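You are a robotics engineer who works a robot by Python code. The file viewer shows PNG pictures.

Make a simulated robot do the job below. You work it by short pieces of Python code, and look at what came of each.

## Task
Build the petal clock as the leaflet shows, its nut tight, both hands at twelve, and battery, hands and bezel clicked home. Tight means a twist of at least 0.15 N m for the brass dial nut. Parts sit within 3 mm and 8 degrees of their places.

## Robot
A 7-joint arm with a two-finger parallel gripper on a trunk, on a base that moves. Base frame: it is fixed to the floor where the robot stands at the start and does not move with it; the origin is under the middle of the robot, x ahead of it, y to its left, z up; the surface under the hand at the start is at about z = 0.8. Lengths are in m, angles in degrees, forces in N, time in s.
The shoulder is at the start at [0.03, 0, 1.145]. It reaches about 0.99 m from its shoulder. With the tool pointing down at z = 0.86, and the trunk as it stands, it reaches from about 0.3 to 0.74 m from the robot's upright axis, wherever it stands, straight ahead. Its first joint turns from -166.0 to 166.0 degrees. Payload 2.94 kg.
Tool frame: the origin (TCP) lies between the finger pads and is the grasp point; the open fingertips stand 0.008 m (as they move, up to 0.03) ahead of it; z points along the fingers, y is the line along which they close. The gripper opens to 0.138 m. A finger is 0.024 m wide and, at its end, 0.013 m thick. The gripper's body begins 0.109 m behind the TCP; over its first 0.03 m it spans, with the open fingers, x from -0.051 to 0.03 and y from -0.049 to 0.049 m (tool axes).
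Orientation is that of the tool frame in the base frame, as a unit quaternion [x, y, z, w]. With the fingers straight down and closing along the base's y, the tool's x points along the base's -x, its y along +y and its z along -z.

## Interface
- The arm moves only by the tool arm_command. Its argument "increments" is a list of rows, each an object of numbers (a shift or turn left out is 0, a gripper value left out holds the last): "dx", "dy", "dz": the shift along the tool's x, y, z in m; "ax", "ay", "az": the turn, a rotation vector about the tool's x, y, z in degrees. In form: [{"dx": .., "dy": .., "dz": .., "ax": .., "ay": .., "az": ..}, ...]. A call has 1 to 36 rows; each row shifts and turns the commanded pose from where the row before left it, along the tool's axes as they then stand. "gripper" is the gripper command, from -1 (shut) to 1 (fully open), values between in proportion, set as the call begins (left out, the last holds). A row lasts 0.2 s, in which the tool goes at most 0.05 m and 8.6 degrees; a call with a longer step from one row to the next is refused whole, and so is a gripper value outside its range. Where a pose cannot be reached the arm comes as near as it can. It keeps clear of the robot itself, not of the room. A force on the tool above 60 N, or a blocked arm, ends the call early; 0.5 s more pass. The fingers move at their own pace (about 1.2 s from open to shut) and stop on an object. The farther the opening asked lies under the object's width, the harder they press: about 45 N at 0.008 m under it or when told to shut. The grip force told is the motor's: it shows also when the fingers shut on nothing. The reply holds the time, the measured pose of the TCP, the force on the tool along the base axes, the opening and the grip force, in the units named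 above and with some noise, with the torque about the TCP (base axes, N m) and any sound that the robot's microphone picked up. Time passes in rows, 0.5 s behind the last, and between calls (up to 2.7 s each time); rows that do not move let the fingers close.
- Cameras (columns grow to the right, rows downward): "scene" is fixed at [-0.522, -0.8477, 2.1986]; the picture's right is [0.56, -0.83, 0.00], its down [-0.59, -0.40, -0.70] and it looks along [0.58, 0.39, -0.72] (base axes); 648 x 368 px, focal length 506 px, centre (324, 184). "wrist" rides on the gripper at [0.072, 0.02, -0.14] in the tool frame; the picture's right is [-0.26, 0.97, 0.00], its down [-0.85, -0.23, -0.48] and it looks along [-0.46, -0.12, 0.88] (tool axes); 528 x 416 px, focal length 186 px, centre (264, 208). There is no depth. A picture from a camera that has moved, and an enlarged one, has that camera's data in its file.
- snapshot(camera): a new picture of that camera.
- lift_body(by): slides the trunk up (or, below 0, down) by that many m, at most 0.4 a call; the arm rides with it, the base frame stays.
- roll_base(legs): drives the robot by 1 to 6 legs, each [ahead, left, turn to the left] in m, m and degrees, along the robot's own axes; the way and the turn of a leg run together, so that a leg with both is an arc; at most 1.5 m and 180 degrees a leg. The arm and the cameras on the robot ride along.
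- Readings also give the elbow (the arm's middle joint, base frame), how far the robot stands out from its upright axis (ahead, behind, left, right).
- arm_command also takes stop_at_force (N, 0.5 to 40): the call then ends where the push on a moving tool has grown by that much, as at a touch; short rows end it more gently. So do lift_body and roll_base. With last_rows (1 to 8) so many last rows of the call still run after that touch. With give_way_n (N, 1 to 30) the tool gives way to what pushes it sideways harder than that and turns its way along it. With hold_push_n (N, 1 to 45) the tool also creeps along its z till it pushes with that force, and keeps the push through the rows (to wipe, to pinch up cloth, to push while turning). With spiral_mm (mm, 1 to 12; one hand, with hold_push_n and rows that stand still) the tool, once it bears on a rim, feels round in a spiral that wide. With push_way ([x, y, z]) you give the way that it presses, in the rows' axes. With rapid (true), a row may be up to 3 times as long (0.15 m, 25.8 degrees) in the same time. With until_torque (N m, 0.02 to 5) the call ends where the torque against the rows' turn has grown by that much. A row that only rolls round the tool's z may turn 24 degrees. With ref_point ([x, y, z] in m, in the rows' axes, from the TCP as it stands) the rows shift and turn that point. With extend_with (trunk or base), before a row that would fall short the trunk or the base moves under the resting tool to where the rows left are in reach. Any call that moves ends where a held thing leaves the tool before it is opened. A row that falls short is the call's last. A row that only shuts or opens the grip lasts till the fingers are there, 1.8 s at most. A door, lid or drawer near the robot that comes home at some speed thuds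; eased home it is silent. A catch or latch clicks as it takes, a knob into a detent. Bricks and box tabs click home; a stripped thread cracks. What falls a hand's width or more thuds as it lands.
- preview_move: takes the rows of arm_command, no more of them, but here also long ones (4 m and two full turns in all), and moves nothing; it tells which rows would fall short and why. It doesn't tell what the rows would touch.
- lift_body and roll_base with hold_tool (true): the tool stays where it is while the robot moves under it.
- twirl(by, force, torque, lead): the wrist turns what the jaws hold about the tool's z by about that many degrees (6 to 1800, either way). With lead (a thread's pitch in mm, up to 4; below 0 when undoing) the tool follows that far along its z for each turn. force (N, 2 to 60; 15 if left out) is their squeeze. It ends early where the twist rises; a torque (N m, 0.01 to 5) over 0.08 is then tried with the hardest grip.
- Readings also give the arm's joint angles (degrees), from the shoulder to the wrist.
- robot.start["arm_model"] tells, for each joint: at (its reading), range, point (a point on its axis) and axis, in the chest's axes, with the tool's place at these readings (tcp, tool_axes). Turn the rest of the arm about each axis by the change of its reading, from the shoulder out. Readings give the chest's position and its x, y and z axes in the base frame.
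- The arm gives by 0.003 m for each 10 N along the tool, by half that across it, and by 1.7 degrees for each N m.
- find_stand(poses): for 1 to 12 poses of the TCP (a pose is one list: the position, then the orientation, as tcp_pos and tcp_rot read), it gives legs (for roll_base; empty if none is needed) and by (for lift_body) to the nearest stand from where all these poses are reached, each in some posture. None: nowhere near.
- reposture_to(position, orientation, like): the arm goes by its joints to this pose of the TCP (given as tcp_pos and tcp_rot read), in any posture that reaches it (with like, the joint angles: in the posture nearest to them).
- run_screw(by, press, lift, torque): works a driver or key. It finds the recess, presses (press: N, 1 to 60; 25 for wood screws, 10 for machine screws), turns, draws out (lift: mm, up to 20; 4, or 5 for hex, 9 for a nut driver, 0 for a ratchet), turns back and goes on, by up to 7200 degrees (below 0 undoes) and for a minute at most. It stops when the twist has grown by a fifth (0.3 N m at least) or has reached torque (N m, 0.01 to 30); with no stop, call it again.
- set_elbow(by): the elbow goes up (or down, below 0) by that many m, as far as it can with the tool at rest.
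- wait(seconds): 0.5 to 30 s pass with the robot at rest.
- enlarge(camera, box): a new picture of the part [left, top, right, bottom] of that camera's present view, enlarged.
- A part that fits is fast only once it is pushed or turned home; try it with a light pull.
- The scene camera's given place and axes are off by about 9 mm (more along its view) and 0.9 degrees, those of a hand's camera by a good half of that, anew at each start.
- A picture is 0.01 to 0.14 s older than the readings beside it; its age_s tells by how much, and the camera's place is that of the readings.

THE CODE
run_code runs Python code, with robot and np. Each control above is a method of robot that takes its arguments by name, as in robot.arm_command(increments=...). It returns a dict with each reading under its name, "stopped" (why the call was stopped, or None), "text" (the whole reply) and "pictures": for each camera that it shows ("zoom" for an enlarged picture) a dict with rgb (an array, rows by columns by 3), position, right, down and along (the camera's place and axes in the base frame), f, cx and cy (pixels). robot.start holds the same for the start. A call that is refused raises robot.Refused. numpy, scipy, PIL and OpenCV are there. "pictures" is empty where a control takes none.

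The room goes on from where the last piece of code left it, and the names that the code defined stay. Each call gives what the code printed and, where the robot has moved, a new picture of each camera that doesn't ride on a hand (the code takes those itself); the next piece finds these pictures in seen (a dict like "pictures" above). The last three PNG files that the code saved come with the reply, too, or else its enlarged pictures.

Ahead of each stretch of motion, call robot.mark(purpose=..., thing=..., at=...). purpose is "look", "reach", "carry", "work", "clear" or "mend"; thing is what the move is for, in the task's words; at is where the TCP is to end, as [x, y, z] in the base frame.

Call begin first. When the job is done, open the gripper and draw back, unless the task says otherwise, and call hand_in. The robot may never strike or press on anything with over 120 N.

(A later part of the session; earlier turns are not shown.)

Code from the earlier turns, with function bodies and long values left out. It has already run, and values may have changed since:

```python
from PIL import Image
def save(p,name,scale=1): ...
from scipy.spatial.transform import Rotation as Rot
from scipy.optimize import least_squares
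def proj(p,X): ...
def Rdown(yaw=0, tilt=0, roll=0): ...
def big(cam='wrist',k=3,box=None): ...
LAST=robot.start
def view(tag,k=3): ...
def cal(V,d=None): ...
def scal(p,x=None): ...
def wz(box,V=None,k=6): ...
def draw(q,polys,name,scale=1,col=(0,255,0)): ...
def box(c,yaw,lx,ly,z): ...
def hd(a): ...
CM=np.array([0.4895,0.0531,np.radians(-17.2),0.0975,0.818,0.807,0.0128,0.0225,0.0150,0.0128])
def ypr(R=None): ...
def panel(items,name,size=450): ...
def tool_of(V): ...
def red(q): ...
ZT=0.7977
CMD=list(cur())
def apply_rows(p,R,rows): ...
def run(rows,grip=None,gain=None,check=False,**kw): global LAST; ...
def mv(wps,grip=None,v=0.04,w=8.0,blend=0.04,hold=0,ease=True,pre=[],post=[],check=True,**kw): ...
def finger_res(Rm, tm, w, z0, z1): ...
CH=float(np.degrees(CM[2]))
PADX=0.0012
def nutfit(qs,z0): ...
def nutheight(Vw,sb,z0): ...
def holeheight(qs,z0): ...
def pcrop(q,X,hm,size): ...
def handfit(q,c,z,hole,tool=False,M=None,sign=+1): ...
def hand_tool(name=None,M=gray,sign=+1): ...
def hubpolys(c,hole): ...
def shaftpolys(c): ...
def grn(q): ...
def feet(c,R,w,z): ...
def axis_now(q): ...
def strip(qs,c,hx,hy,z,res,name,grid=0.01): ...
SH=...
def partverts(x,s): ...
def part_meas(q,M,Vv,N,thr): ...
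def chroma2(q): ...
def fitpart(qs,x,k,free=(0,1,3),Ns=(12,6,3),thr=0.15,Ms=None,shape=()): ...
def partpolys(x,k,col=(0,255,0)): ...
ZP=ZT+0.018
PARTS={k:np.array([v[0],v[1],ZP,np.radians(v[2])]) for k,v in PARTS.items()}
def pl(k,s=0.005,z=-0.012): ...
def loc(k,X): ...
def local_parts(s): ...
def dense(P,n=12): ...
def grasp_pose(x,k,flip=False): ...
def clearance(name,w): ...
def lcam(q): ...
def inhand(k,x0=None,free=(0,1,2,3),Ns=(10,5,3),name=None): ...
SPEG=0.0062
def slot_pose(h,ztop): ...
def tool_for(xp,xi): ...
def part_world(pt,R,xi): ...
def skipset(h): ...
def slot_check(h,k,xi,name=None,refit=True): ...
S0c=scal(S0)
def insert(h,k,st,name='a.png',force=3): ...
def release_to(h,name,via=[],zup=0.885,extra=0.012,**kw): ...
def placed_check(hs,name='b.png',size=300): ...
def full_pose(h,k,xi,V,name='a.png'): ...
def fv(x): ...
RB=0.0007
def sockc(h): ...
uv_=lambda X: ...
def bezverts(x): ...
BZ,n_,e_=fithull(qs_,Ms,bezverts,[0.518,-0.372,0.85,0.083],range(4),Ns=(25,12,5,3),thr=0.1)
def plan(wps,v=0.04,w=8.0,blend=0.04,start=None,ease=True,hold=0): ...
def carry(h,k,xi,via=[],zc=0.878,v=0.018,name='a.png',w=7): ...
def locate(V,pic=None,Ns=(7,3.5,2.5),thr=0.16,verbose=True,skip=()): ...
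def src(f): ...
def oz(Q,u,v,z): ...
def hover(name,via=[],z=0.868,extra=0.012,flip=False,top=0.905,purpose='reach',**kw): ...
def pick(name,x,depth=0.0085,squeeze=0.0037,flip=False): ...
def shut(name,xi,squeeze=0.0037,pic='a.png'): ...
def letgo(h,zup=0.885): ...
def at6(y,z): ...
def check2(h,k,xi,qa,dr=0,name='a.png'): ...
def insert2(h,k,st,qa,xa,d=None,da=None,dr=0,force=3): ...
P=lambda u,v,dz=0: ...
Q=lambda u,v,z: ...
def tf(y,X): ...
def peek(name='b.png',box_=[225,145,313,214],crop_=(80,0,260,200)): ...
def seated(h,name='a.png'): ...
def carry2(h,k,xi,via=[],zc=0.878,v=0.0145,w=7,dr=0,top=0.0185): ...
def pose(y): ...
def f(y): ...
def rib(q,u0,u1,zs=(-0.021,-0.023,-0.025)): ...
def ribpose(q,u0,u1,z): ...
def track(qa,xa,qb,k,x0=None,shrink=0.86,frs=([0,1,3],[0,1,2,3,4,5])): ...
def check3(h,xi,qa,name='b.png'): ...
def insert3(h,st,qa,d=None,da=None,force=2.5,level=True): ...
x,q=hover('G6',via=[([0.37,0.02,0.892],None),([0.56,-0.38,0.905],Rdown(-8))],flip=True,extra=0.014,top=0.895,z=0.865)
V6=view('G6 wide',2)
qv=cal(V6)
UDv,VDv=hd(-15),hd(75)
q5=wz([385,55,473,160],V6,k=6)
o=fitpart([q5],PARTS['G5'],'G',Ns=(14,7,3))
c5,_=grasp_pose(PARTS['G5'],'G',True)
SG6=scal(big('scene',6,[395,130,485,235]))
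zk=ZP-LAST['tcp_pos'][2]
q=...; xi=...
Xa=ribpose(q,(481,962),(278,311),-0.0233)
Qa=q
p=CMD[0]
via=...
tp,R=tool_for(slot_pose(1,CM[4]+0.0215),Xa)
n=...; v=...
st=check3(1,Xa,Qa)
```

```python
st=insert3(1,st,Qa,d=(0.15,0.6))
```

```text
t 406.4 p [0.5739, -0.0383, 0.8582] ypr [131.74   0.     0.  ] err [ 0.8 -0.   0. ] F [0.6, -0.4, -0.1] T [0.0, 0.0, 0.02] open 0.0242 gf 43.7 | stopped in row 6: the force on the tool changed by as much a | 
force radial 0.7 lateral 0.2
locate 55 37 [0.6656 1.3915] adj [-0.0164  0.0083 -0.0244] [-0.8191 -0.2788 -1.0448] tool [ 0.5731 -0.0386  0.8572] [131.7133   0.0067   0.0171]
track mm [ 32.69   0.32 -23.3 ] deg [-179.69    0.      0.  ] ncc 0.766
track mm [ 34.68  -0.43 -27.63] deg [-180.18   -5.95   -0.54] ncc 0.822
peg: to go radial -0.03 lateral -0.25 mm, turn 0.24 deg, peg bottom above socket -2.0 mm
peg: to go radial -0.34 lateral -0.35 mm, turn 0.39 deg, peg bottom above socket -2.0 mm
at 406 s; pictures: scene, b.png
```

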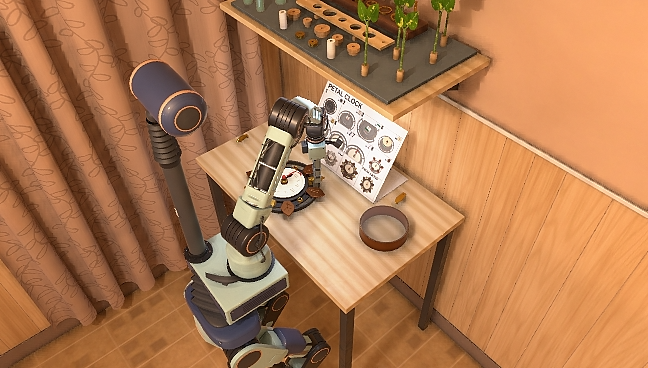

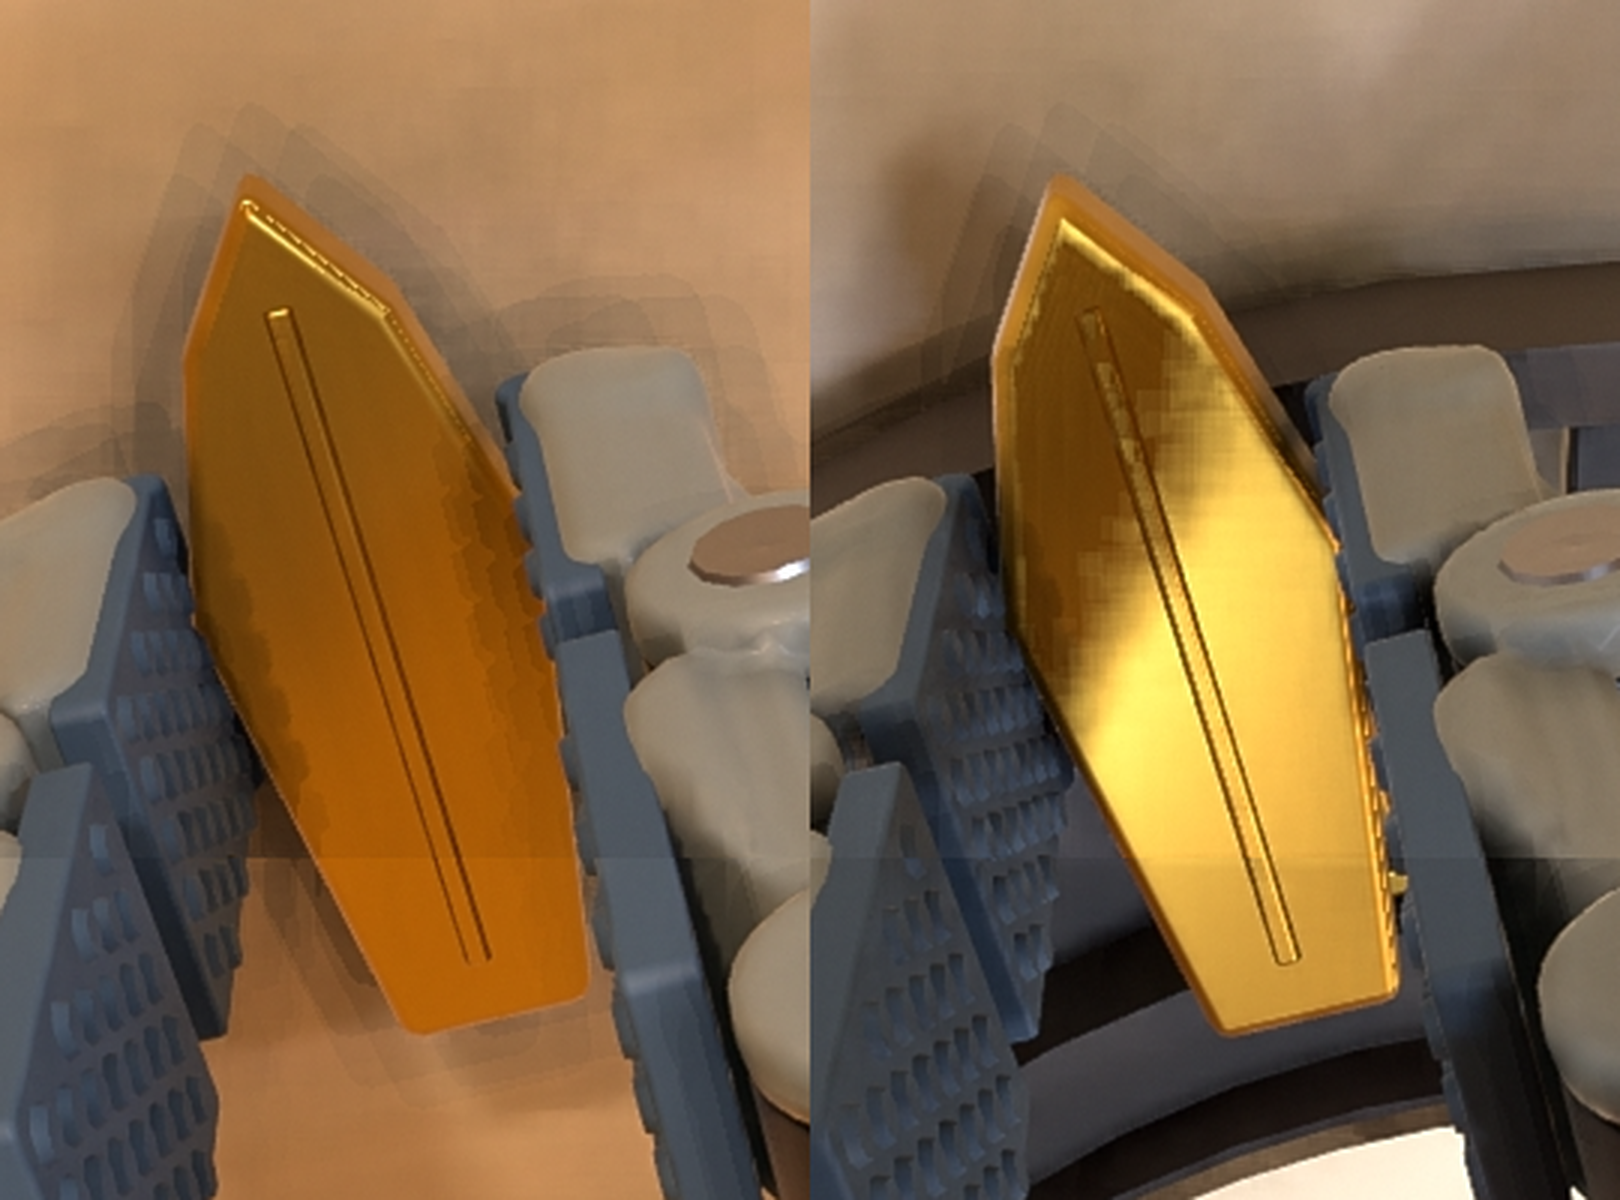

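```python
def godown(h,xi,qa,d=(0,0),force=3,zend=0.8455):
    A=CH-30*h; p,Rc=CMD; dd=(d[0]*hd(A)+d[1]*hd(A+90))/1000
    r=mv([(p+np.r_[dd,-0.001],Rc),(np.r_[p[:2]+dd,zend],Rc)],v=0.0015,w=1,blend=0,ease=False,stop_at_force=force,gain=0)
    F=np.array(r['ft_force']); print('force radial %.1f lateral %.1f'%(F[:2]@hd(A),F[:2]@hd(A+90)))
    return check3(h,xi,qa)
st=godown(1,Xa,Qa,d=(0,-0.1))
```

```text
t 408.4 p [0.5745, -0.0381, 0.8483] ypr [131.84   0.15   0.06] err [1.5 0.3 0. ] F [0.2, -1.5, 0.6] T [-0.05, -0.02, 0.05] open 0.0242 gf 44.2 | stopped in row 7: the force on the tool changed by as much a | 
force radial 1.2 lateral -0.9
locate 59 31 [0.6841 1.0771] adj [-0.0356  0.0377 -0.0236] [-1.4282 -0.6905  0.7149] tool [ 0.5731 -0.0388  0.849 ] [131.8189   0.1528   0.1097]
track mm [ 32.64   0.31 -23.3 ] deg [-179.68    0.      0.  ] ncc 0.771
track mm [ 34.64  -0.42 -27.6 ] deg [-180.18   -5.64   -0.66] ncc 0.826
peg: to go radial -0.33 lateral 0.00 mm, turn 0.12 deg, peg bottom above socket -10.2 mm
peg: to go radial -0.59 lateral -0.08 mm, turn 0.29 deg, peg bottom above socket -10.2 mm
at 408 s; pictures: scene, b.png
```

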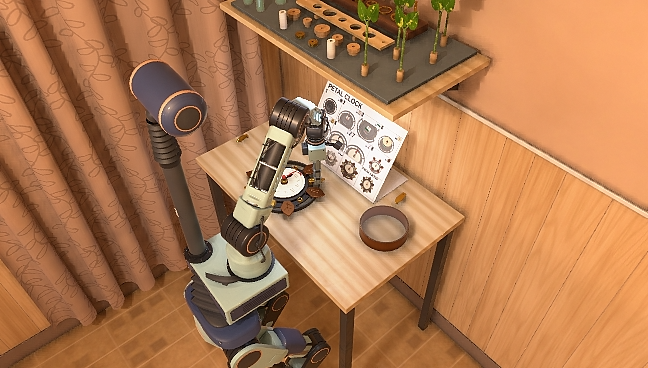

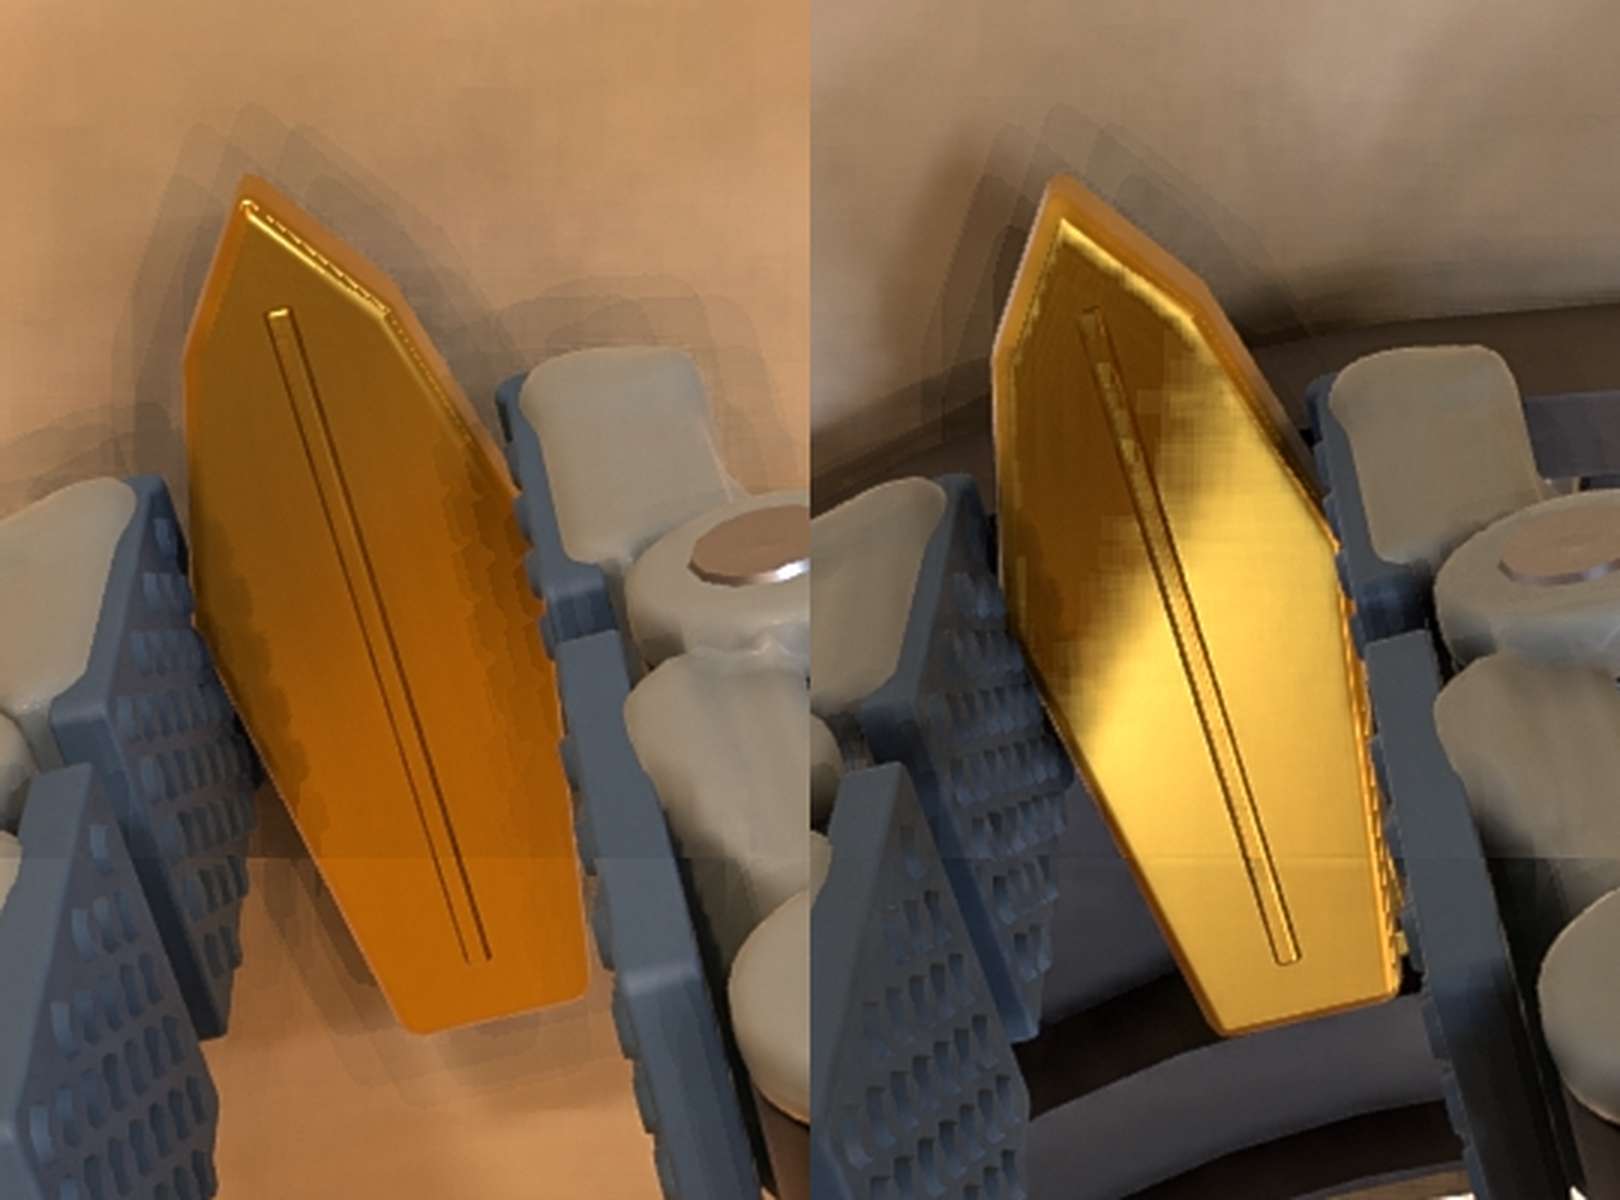

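```python
pt6,R6_=tool_of(V6)
def ray(Q,u,v): d=Q['right']*(u-Q['cx'])/Q['f']+Q['down']*(v-Q['cy'])/Q['f']+Q['along']; return np.array(Q['position']),np.array(d)
def intool(u,v,ax,val):
    o,d=ray(SG6,u/1.6,v/1.6); o=R6_.inv().apply(o-pt6); d=R6_.inv().apply(d); return o+d*(val-o[ax])/d[ax]
for n,(u,v) in dict(nr_top=(603,523),nr_bot=(580,640),nl_top=(385,385),nl_bot=(368,480)).items(): print(n,[np.round(intool(u,v,0,x)*1000).tolist() for x in (0.03,0.04)])
print('far right top',[np.round(intool(703,440,1,y)*1000).tolist() for y in (-0.06,-0.065)])
for n,(u,v) in dict(flL=(452,405),flR=(645,420),j6top=(590,60),j6R=(733,200),j6L=(490,105),cam1=(297,505),cam2=(340,577)).items(): print(n,np.round(intool(u,v,0,0 if n[0]!='c' else 0.08)*1000))
Sl=scal(big('scene',4,[295,70,420,215])); save(Sl,'a.png',1.8)
```

```text
nr_top [[30.0, -45.0, -173.0], [40.0, -50.0, -184.0]]
nr_bot [[30.0, -47.0, -118.0], [40.0, -52.0, -129.0]]
nl_top [[30.0, 46.0, -173.0], [40.0, 40.0, -183.0]]
nl_bot [[30.0, 45.0, -127.0], [40.0, 39.0, -139.0]]
far right top [[7.0, -60.0, -207.0], [17.0, -65.0, -217.0]]
flL [   0.   36. -150.]
flR [   0.  -35. -193.]
j6top [   0.   14. -319.]
j6R [   0.  -45. -298.]
j6L [   0.   46. -280.]
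cam1 [  80.   40. -154.]
cam2 [  80.   19. -135.]
at 408 s; pictures: a.png
```

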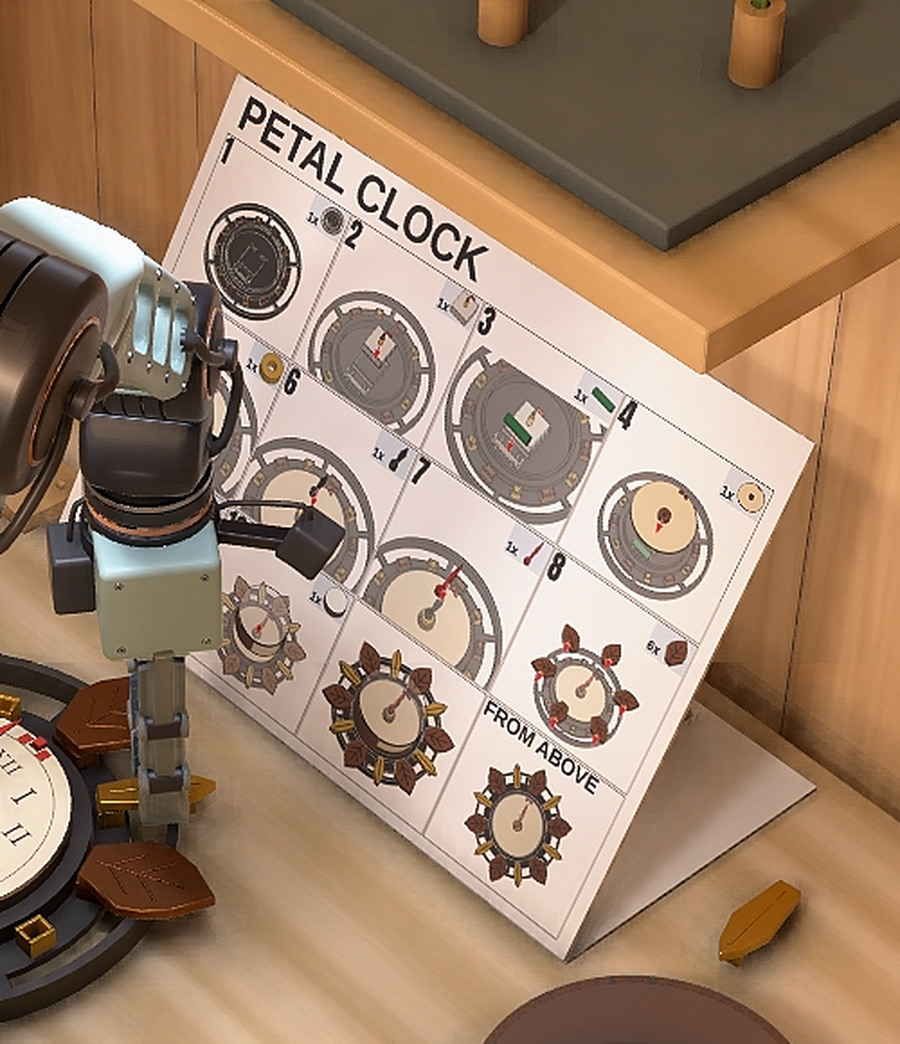

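```python
def onv(u,v,val):
    o,d=ray(Sl,u/1.8,v/1.8); t=(val-o[:2]@VDv)/(d[:2]@VDv); return o+t*d
BR=oz(Sl,567/1.8,960/1.8,ZT); print('bottom right',BR,BR[:2]@UDv,BR[:2]@VDv)
TR=onv(815,443,BR[:2]@VDv); print('top right',TR,TR[:2]@UDv)
TL=onv(240,75,BR[:2]@VDv+0.423); print('top left',TL,TL[:2]@UDv)
LF=np.array([BR+(TR-BR)*a+np.r_[VDv,0]*b for a in np.linspace(0,1,120) for b in np.linspace(0,0.423,120)])
def bodyclear(p,R,w=0.038):
    X=R.inv().apply(LF-p); out={}
    def bx(lo,hi): return np.linalg.norm(np.maximum(0,np.maximum(np.array(lo)-X,X-np.array(hi))),axis=1).min()
    out['fingers']=bx((-0.015,-max(0.04,w/2+0.024),-0.11),(0.015,max(0.04,w/2+0.024),0.032)); out['body']=bx((-0.032,-0.049,-0.18),(0.032,0.049,-0.109))
    out['back']=bx((-0.052,-0.03,-0.18),(-0.03,0.03,-0.109)); out['cam']=bx((0.03,-0.005,-0.175),(0.10,0.045,-0.125))
    rr=np.linalg.norm(X[:,:2],axis=1); out['wrist']=np.hypot(np.maximum(0,rr-0.05),np.maximum(0,np.maximum(-0.33-X[:,2],X[:,2]+0.18))).min()
    return {k:round(v*1000) for k,v in out.items()}
x5=PARTS['G5']; c5,R5=grasp_pose(x5,'G',True); a5=np.degrees(x5[3])+180
for tilt in (0,10,20,-15):
  for roll in (0,4,6,8):
    R=Rdown(a5,tilt,roll); tip=np.r_[x5[:2]+0.034*hd(a5-180),ZP-0.003]; p=tip-R.apply([PADX,0,0.0265]); print(tilt,roll,np.round(R.apply([0,0,-1]),2),bodyclear(p,R))
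```

```text
bottom right [ 0.6078 -0.2695  0.7977] 0.6568488904666733 -0.10305255793587632
top right [ 0.7489 -0.3074  1.0612] 0.8029763698704712
top left [0.8597 0.1009 1.057 ] 0.8042705584763028
0 0 [0. 0. 1.] {'fingers': 13, 'body': 4, 'back': 21, 'cam': 46, 'wrist': 21}
0 4 [-0.01 -0.07  1.  ] {'fingers': 22, 'body': 16, 'back': 35, 'cam': 51, 'wrist': 32}
0 6 [-0.01 -0.1   0.99] {'fingers': 25, 'body': 21, 'back': 41, 'cam': 54, 'wrist': 39}
0 8 [-0.02 -0.14  0.99] {'fingers': 28, 'body': 26, 'back': 46, 'cam': 57, 'wrist': 45}
10 0 [-0.17  0.02  0.98] {'fingers': 15, 'body': 9, 'back': 24, 'cam': 65, 'wrist': 49}
10 4 [-0.18 -0.05  0.98] {'fingers': 22, 'body': 18, 'back': 35, 'cam': 69, 'wrist': 58}
10 6 [-0.19 -0.08  0.98] {'fingers': 25, 'body': 23, 'back': 40, 'cam': 72, 'wrist': 62}
10 8 [-0.19 -0.12  0.98] {'fingers': 27, 'body': 27, 'back': 44, 'cam': 75, 'wrist': 67}
20 0 [-0.34  0.05  0.94] {'fingers': 16, 'body': 28, 'back': 29, 'cam': 81, 'wrist': 78}
20 4 [-0.35 -0.02  0.94] {'fingers': 22, 'body': 33, 'back': 38, 'cam': 85, 'wrist': 85}
20 6 [-0.35 -0.06  0.93] {'fingers': 25, 'body': 37, 'back': 43, 'cam': 88, 'wrist': 88}
20 8 [-0.35 -0.09  0.93] {'fingers': 26, 'body': 41, 'back': 47, 'cam': 90, 'wrist': 92}
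-15 0 [ 0.26 -0.03  0.97] {'fingers': 15, 'body': 2, 'back': 40, 'cam': 15, 'wrist': 0}
-15 4 [ 0.25 -0.1   0.96] {'fingers': 23, 'body': 16, 'back': 49, 'cam': 23, 'wrist': 16}
-15 6 [ 0.24 -0.14  0.96] {'fingers': 28, 'body': 21, 'back': 54, 'cam': 28, 'wrist': 23}
-15 8 [ 0.24 -0.17  0.96] {'fingers': 32, 'body': 26, 'back': 60, 'cam': 33, 'wrist': 30}
at 408 s; pictures: none, as the robot has not moved
```

```python
LF=LF+np.r_[-0.005*VDv,0]
def tilted_grasp(x,tilt,s=0.032,dep=0.0265):
    a=np.degrees(x[3]); R=Rdown(a+180,tilt,0); g=np.r_[x[:2]+s*hd(a),ZP-0.003]; return g-R.apply([PADX,0,dep]),R
for tilt in (12,15,18,20):
    p,R=tilted_grasp(x5,tilt); print(tilt,np.round(p,4),bodyclear(p,R),'lowest tip corner above table',round((min((p+R.apply([PADX+e,0,0.032]))[2] for e in (-0.012,0.012))-ZT)*1000,1))
pg,Rg=tilted_grasp(x5,18); up=Rg.apply([0,0,-1])
p0=CMD[0]+[0,0,0.018]
wps=[([p0[0]-0.003,p0[1],0.888],None),([0.52,-0.17,0.90],Rdown(75,4)),([0.555,-0.335,0.903],Rdown(12,15)),(pg+0.06*up+np.r_[-0.008*VDv,0],Rg),(pg+0.028*up,Rg)]
rows=plan(wps,0.035,8,0.03,start=(p0,CMD[1])); print(len(rows))
pp,RR=p0,CMD[1]; mn=[]
for rw in rows:
    pp,RR=apply_rows(pp,RR,[rw]); c=bodyclear(pp,RR); mn.append(min(c.values()))
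print(mn)
print(robot.preview_move(increments=[dict(dz=-0.018)]+rows)['text'])
```

```text
12 [ 0.6654 -0.3444  0.8389] {'fingers': 10, 'body': 8, 'back': 19, 'cam': 65, 'wrist': 50} lowest tip corner above table 7.1
15 [ 0.664  -0.3442  0.8386] {'fingers': 11, 'body': 14, 'back': 20, 'cam': 70, 'wrist': 59} lowest tip corner above table 6.6
18 [ 0.6627 -0.3441  0.8383] {'fingers': 11, 'body': 20, 'back': 21, 'cam': 75, 'wrist': 68} lowest tip corner above table 6.1
20 [ 0.6618 -0.3439  0.838 ] {'fingers': 11, 'body': 24, 'back': 23, 'cam': 78, 'wrist': 74} lowest tip corner above table 5.7
21
[78, 81, 81, 82, 83, 85, 88, 89, 86, 78, 69, 61, 57, 63, 71, 69, 49, 20, 18, 13, 11]
every row is in reach
at 408 s; pictures: scene
```

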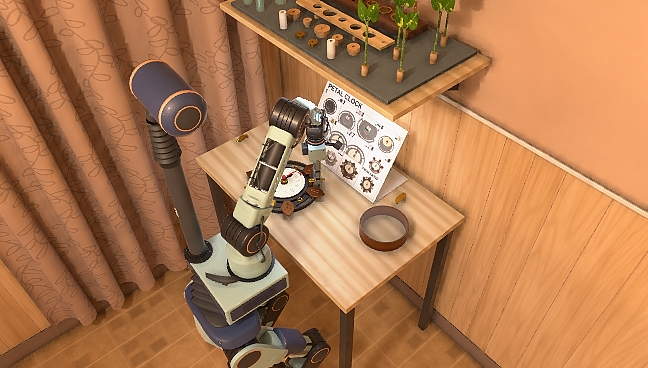

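```python
letgo(1)
robot.mark(purpose='reach',thing='gold petal',at=list(pg))
r=mv(wps,v=0.033,w=8,blend=0.03,grip=0.035,ease='soft')
V=view('over G5',k=1); q=wz([195,120,355,275],k=5)
o=fitpart([q],x5,'G',Ns=(14,7,3)); print(o[0],np.degrees(o[0][3]),(o[0]-x5)[:2]*1000,o[2:]); x=o[0]
draw(q,partpolys(x,'G'),'a.png')
save(scal(big('scene',6,[365,125,430,225])),'b.png',1.6)
placed_check([1,2,0,3],'c.png') if False else None
```

```text
t 409.6 p [0.5735, -0.0387, 0.8671] ypr [131.84   0.15   0.06] err [ 0.5 -0.3  0.8] F [-1.6, -0.2, 1.4] T [-0.01, 0.03, -0.02] open 0.0331 gf 0.1 |  | 
t 414.8 p [0.6551, -0.3433, 0.8672] ypr [ -7.79 -17.99   0.07] err [ 1.  -0.4  2.3] F [0.6, -0.3, 0.1] T [-0.04, 0.01, 0.02] open 0.0351 gf 0.0 |  | 
[ 0.7038 -0.3475  0.8157  3.0223] 173.16725704319137 [2.4271 1.726 ] ([125], 0.5)
at 415 s; pictures: scene, a.png, b.png
```

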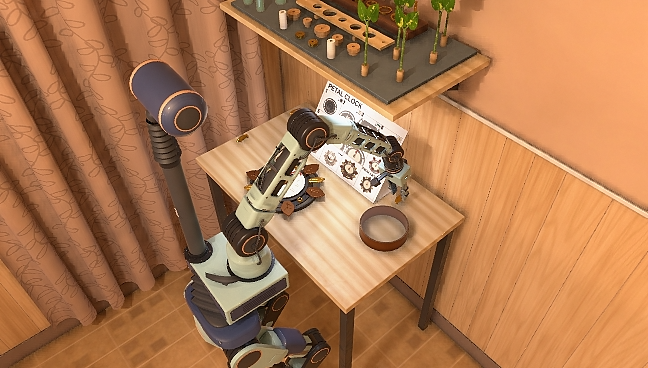

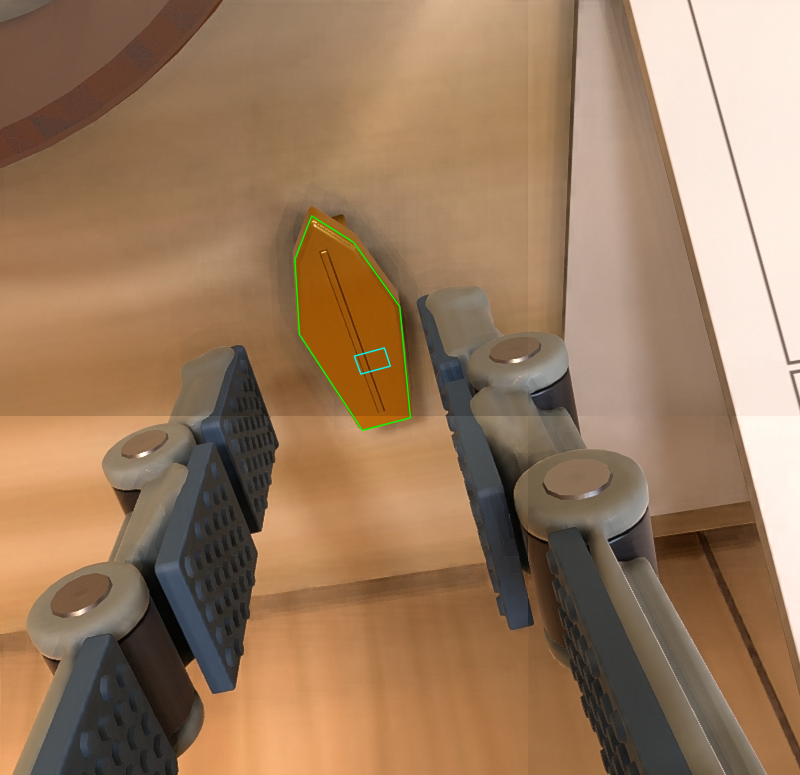

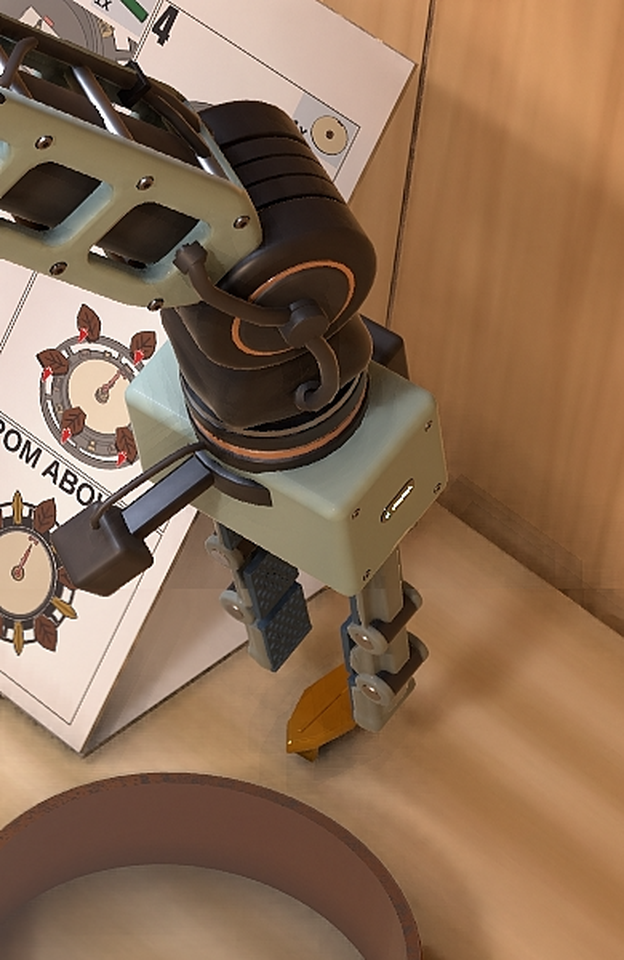

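```python
xx=x.copy(); dd=(x-x5)[:2]; e=hd(np.degrees(x[3])); xx[:2]=x[:2]-0.4*(dd@e)*e
pg,Rg=tilted_grasp(xx,18,s=0.033); up=Rg.apply([0,0,-1]); print(bodyclear(pg,Rg))
r=mv([(pg+0.014*up,Rg),(pg,Rg)],v=0.005,blend=0.004,hold=1,stop_at_force=4)
V=view('at G5',k=1); qw=wz([205,130,345,290],k=5); q=lcam(qw)
o=fitpart([qw],x,'G',Ns=(10,5,3)); print(o[0],np.degrees(o[0][3]),o[2:])
pt,R=tool_of(V); Rl=R*Rot.from_quat([0,1,0,0]).inv(); vx=np.r_[o[0][:2]+0.0353*hd(np.degrees(o[0][3])),ZP-0.003]; print('vertex in tool',R.inv().apply(vx-pt)*1000)
Image.fromarray(np.asarray(q['rgb'])[130:530,170:440]).resize((810,1200),Image.LANCZOS).save('b.png')
```

```text
{'fingers': 10, 'body': 21, 'back': 20, 'cam': 75, 'wrist': 68}
t 416.7 p [0.6637, -0.3437, 0.8388] ypr [ -6.72 -17.87  -0.1 ] err [ 0.5 -1.1  0.5] F [-0.5, -0.4, -0.5] T [-0.05, -0.02, 0.0] open 0.0351 gf 0.1 |  | 
[ 0.7026 -0.3479  0.8157  3.0209] 173.08679182326995 ([120], 0.4)
vertex in tool [ 4.3577  0.5184 26.0174]
at 417 s; pictures: scene, b.png
```

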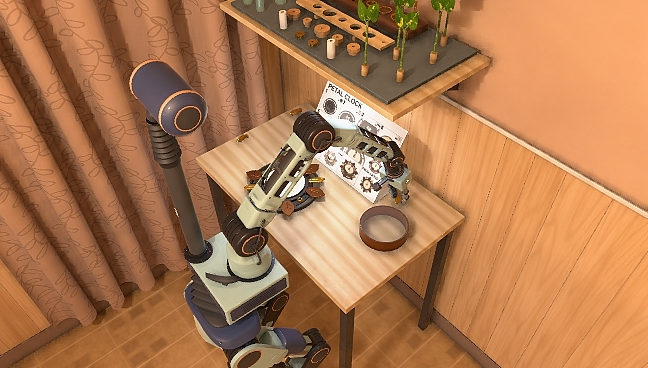

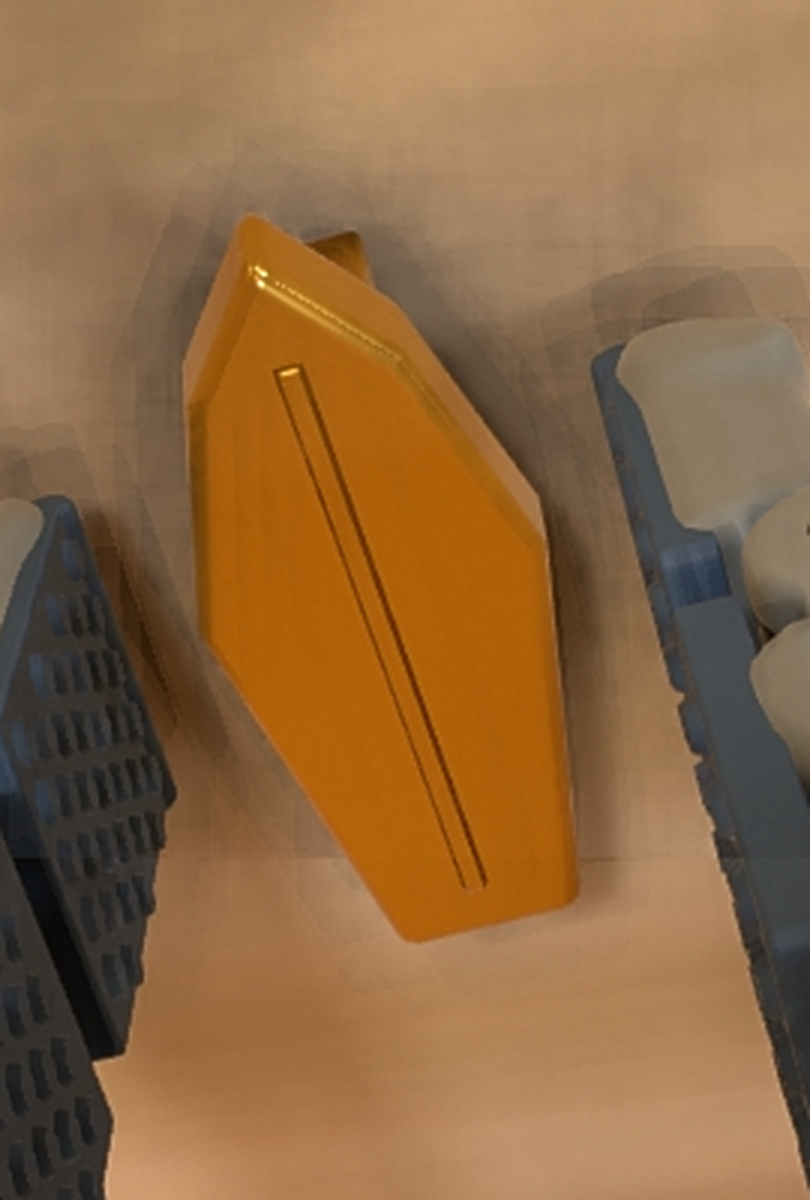

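```python
r=run([dict(dz=0.0)],grip=0.015); PARTS.pop('G5')
V=view('held G5',k=1); qw=wz([205,130,345,290],k=5); q=lcam(qw); pt5,R5=tool_of(V)
Image.fromarray(np.asarray(q['rgb'])[130:530,170:440]).resize((810,1200),Image.LANCZOS).save('b.png')
```

```text
t 417.9 p [0.6636, -0.3437, 0.8387] ypr [ -6.72 -17.87  -0.1 ] err [ 0.3 -0.7  0.3] F [0.3, -1.3, 0.3] T [-0.01, 0.03, 0.01] open 0.024 gf 43.7 |  | mean force: [0.05, 0.12, 0.05]
at 418 s; pictures: scene, b.png
```

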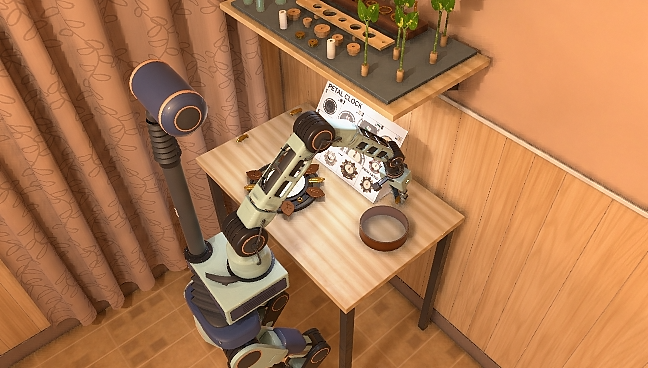

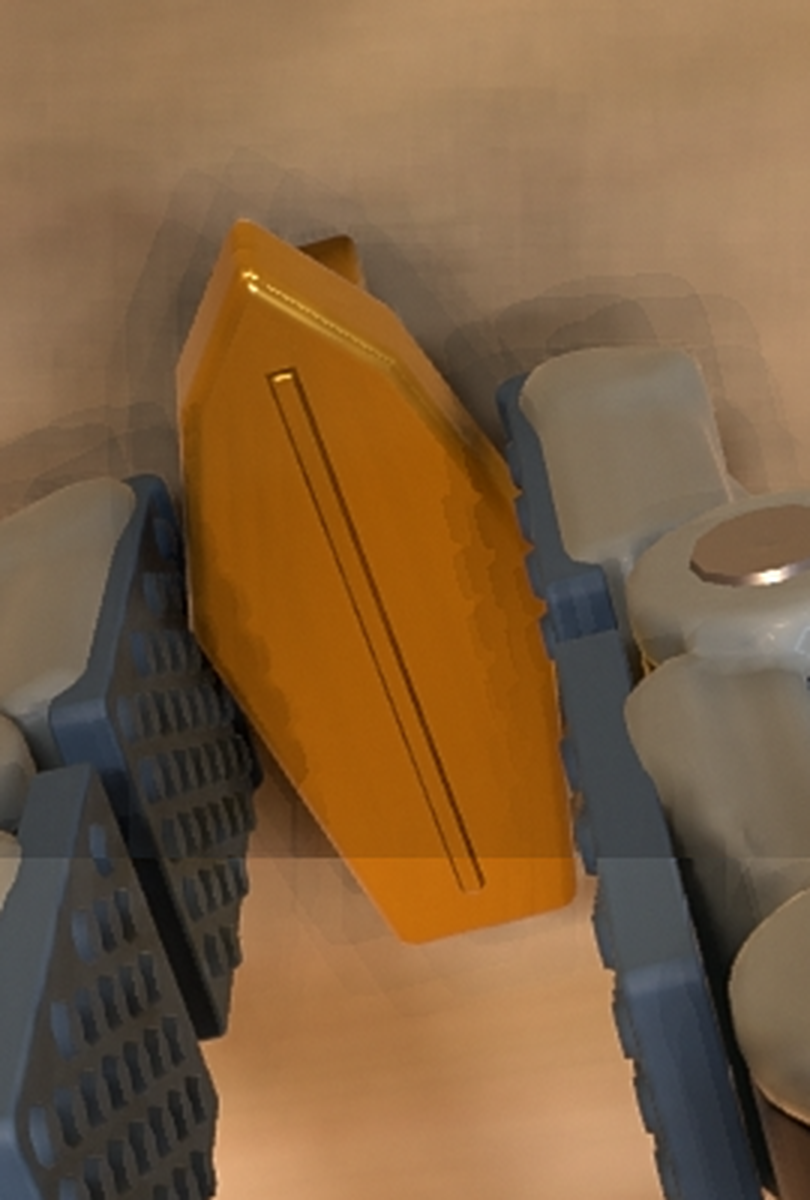

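```python
QF=Rot.from_quat([0,1,0,0])
for dz in (0.001,0,-0.001):
    a=oz(qw,170+472/3,130+890/3,ZP+0.0003+dz); b=oz(qw,170+282/3,130+371/3,ZP+0.0003+dz); print(dz,a,np.linalg.norm(a-b)*1000,np.degrees(np.arctan2(*(b-a)[1::-1])))
def inhand_from_world(qw,pt,R,u0,u1,dz=0):
    a=oz(qw,170+u0[0]/3,130+u0[1]/3,ZP+0.0003+dz); b=oz(qw,170+u1[0]/3,130+u1[1]/3,ZP+0.0003+dz); an=np.arctan2(*(b-a)[1::-1])
    base=np.r_[a[:2]-SPEG*hd(np.degrees(an)),ZP+dz]; Rl=R*QF.inv(); bl=Rl.inv().apply(base-pt); Rp=Rl.inv()*Rot.from_euler('z',an)
    s=least_squares(lambda y:((Rot.from_euler('z',y[0])*Rot.from_rotvec([y[1],y[2],0])).inv()*Rp).as_rotvec(),[np.arctan2(*Rp.apply([1,0,0])[1::-1]),0,0])
    return np.r_[bl,s.x]
def tool_for(xp,xi):
    Rp=Rot.from_euler('z',xi[3])*Rot.from_rotvec([xi[4],xi[5],0]); Rl=Rot.from_euler('z',xp[3])*Rp.inv(); return xp[:3]-Rl.apply(xi[:3]),Rl*QF
Xa=inhand_from_world(qw,pt5,R5,(472,890),(282,371)); Qa=q; print(Xa[:3]*1000,np.degrees(Xa[3:]))
tp,Rt_=tool_for(slot_pose(3,CM[4]+0.0215),Xa); print(tp,ypr(Rt_))
p=CMD[0]; up=CMD[1].apply([0,0,-1])
via=[(p+0.012*up,None),(p+0.056*up+np.r_[-0.01*VDv,0],None),([0.56,-0.325,0.897],Rdown(12,18)),([0.49,-0.2,0.885],Rdown(45,18))]
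rows=plan(via+[([tp[0],tp[1],0.875],Rt_),(tp,Rt_)],0.015,7,0.025,start=tuple(CMD),hold=1,ease='soft'); print(len(rows))
pp,RR=CMD; mn=[]; zz=[]
for rw in rows:
    pp,RR=apply_rows(pp,RR,[rw]); mn.append(min(bodyclear(pp,RR,0.024).values()))
    b_,a_,pg_,Rp_=part_world(pp,RR,Xa); P_=np.array([pg_,b_+Rp_.apply([0.05,0,-0.018]),b_+Rp_.apply([0.063,0,-0.006])]); rr=np.linalg.norm(P_[:,:2]-BZ,axis=1)
    zz.append(round(np.hypot(np.maximum(0,rr-0.085),np.maximum(0,P_[:,2]-0.844)).min()*1000))
print(mn); print(zz); print(robot.preview_move(increments=rows)['text'])
```

```text
0.001 [ 0.6966 -0.3475  0.817 ] 49.63284904417515 173.29058433480805
0 [ 0.6978 -0.3478  0.816 ] 50.006638628788444 173.29058433480805
-0.001 [ 0.6989 -0.3481  0.815 ] 50.38042821340185 173.29058433480807
[ 31.586    0.0056 -34.3523] [-179.9765   -0.1087  -17.8735]
[ 0.4486 -0.0734  0.8623] [ 72.2574 -17.8735  -0.1048]
33
Traceback (most recent call last):
  File "code177", line 20, in <module>
    b_,a_,pg_,Rp_=part_world(pp,RR,Xa); P_=np.array([pg_,b_+Rp_.apply([0.05,0,-0.018]),b_+Rp_.apply([0.063,0,-0.006])]); rr=np.linalg.norm(P_[:,:2]-BZ,axis=1)
                                                                                                                                           ~~~~~~~~^~~
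ValueError: operands could not be broadcast together with shapes (3,2) (4,)
at 418 s; pictures: none, as the robot has not moved
```

```python
print(BZ)
Xa=inhand_from_world(qw,pt5,R5,(472,890),(282,371),dz=0.0003); print(Xa[:3]*1000,np.degrees(Xa[3:]))
pp,RR=CMD; mn=[]; zz=[]
for rw in rows:
    pp,RR=apply_rows(pp,RR,[rw]); mn.append(min(bodyclear(pp,RR,0.024).values()))
    b_,a_,pg_,Rp_=part_world(pp,RR,Xa); P_=np.array([pg_,b_+Rp_.apply([0.05,0,-0.018]),b_+Rp_.apply([0.063,0,-0.006])]); rr=np.linalg.norm(P_[:,:2]-BZ[:2],axis=1)
    zz.append(round(np.hypot(np.maximum(0,rr-0.085),np.maximum(0,P_[:,2]-0.844)).min()*1000))
print(mn); print(zz); print(robot.preview_move(increments=rows)['text'])
```

```text
[ 0.5087 -0.3673  0.8441  0.0852]
[ 31.3525   0.051  -33.9617] [-179.9765   -0.1087  -17.8735]
[13, 13, 15, 17, 20, 21, 20, 19, 27, 41, 53, 63, 67, 68, 67, 68, 73, 80, 88, 96, 104, 111, 118, 125, 132, 140, 148, 156, 164, 168, 168, 167, 167]
[49, 46, 43, 39, 34, 28, 23, 13, 10, 11, 11, 11, 10, 9, 8, 16, 26, 36, 47, 60, 72, 86, 99, 113, 127, 141, 155, 169, 183, 193, 195, 195, 195]
every row is in reach
at 418 s; pictures: scene
```

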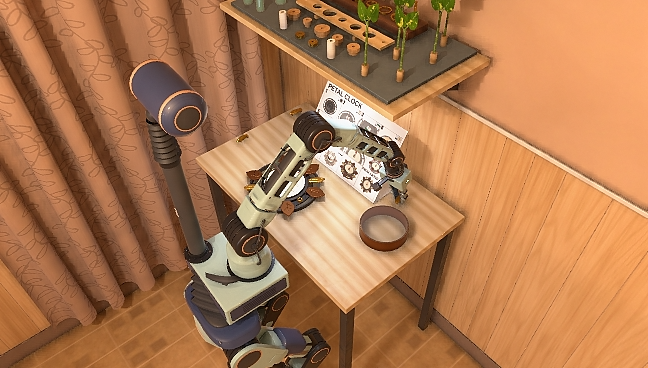

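```python
via=[(p+0.012*up,None),(p+0.061*up+np.r_[-0.01*VDv,0],None),([0.56,-0.325,0.901],Rdown(12,18)),([0.49,-0.2,0.89],Rdown(45,18))]
carry2(3,'G',Xa,via=via,zc=0.876,v=0.015,dr=-RB,top=0.0215)
st=check3(3,Xa,Qa)
def scenecheck(h,st,name='a.png'):
    A=CH-30*h; xi,d,da,peg,pt,R,qb=st; u=proj(S0c,sockc(h)); sb=scal(big('scene',6,[*(u-15),*(u+15)]))
    base,a,peg,Rp=part_world(pt,R,xi); Vv=Rp.apply(local_parts(SH['G']))+base; c0=np.r_[sockc(h)[:2]-RB*hd(A),CM[4]]
    pol=[Vv[:9],(Vv[22:],(0,255,255)),(box(c0,A,0.0137,0.0157,CM[4]),(255,0,255))]; qw=wz([215,130,345,300],k=5)
    panel([(sb,c0+np.r_[0.012*hd(A),0.008],0.04,pol),(sb,c0+np.r_[0.012*hd(A),0.008],0.04,[]),(qw,c0,0.03,pol)],name,600)
scenecheck(3,st)
```

```text
34 rows
t 425.0 p [0.4494, -0.0717, 0.8636] ypr [ 72.29 -18.01   0.09] err [0.4 0.7 1.6] F [0.4, -0.5, -0.7] T [0.03, -0.01, 0.0] open 0.024 gf 44.1 |  | 
locate 6 32 [1.3823 1.6404] adj [-0.0185  0.0313 -0.011 ] [-0.4881 -0.1703  0.0444] tool [ 0.4489 -0.0719  0.8636] [ 72.2687 -17.9813   0.1164]
track mm [ 31.28   3.39 -33.96] deg [-174.2    -0.11  -17.87] ncc 0.845
track mm [ 33.63   2.63 -39.13] deg [-174.57   -2.33  -17.29] ncc 0.889
peg: to go radial 0.54 lateral 2.61 mm, turn -5.58 deg, peg bottom above socket 5.2 mm
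peg: to go radial 0.56 lateral 0.39 mm, turn -0.08 deg, peg bottom above socket 5.2 mm
at 425 s; pictures: scene, b.png, a.png
```

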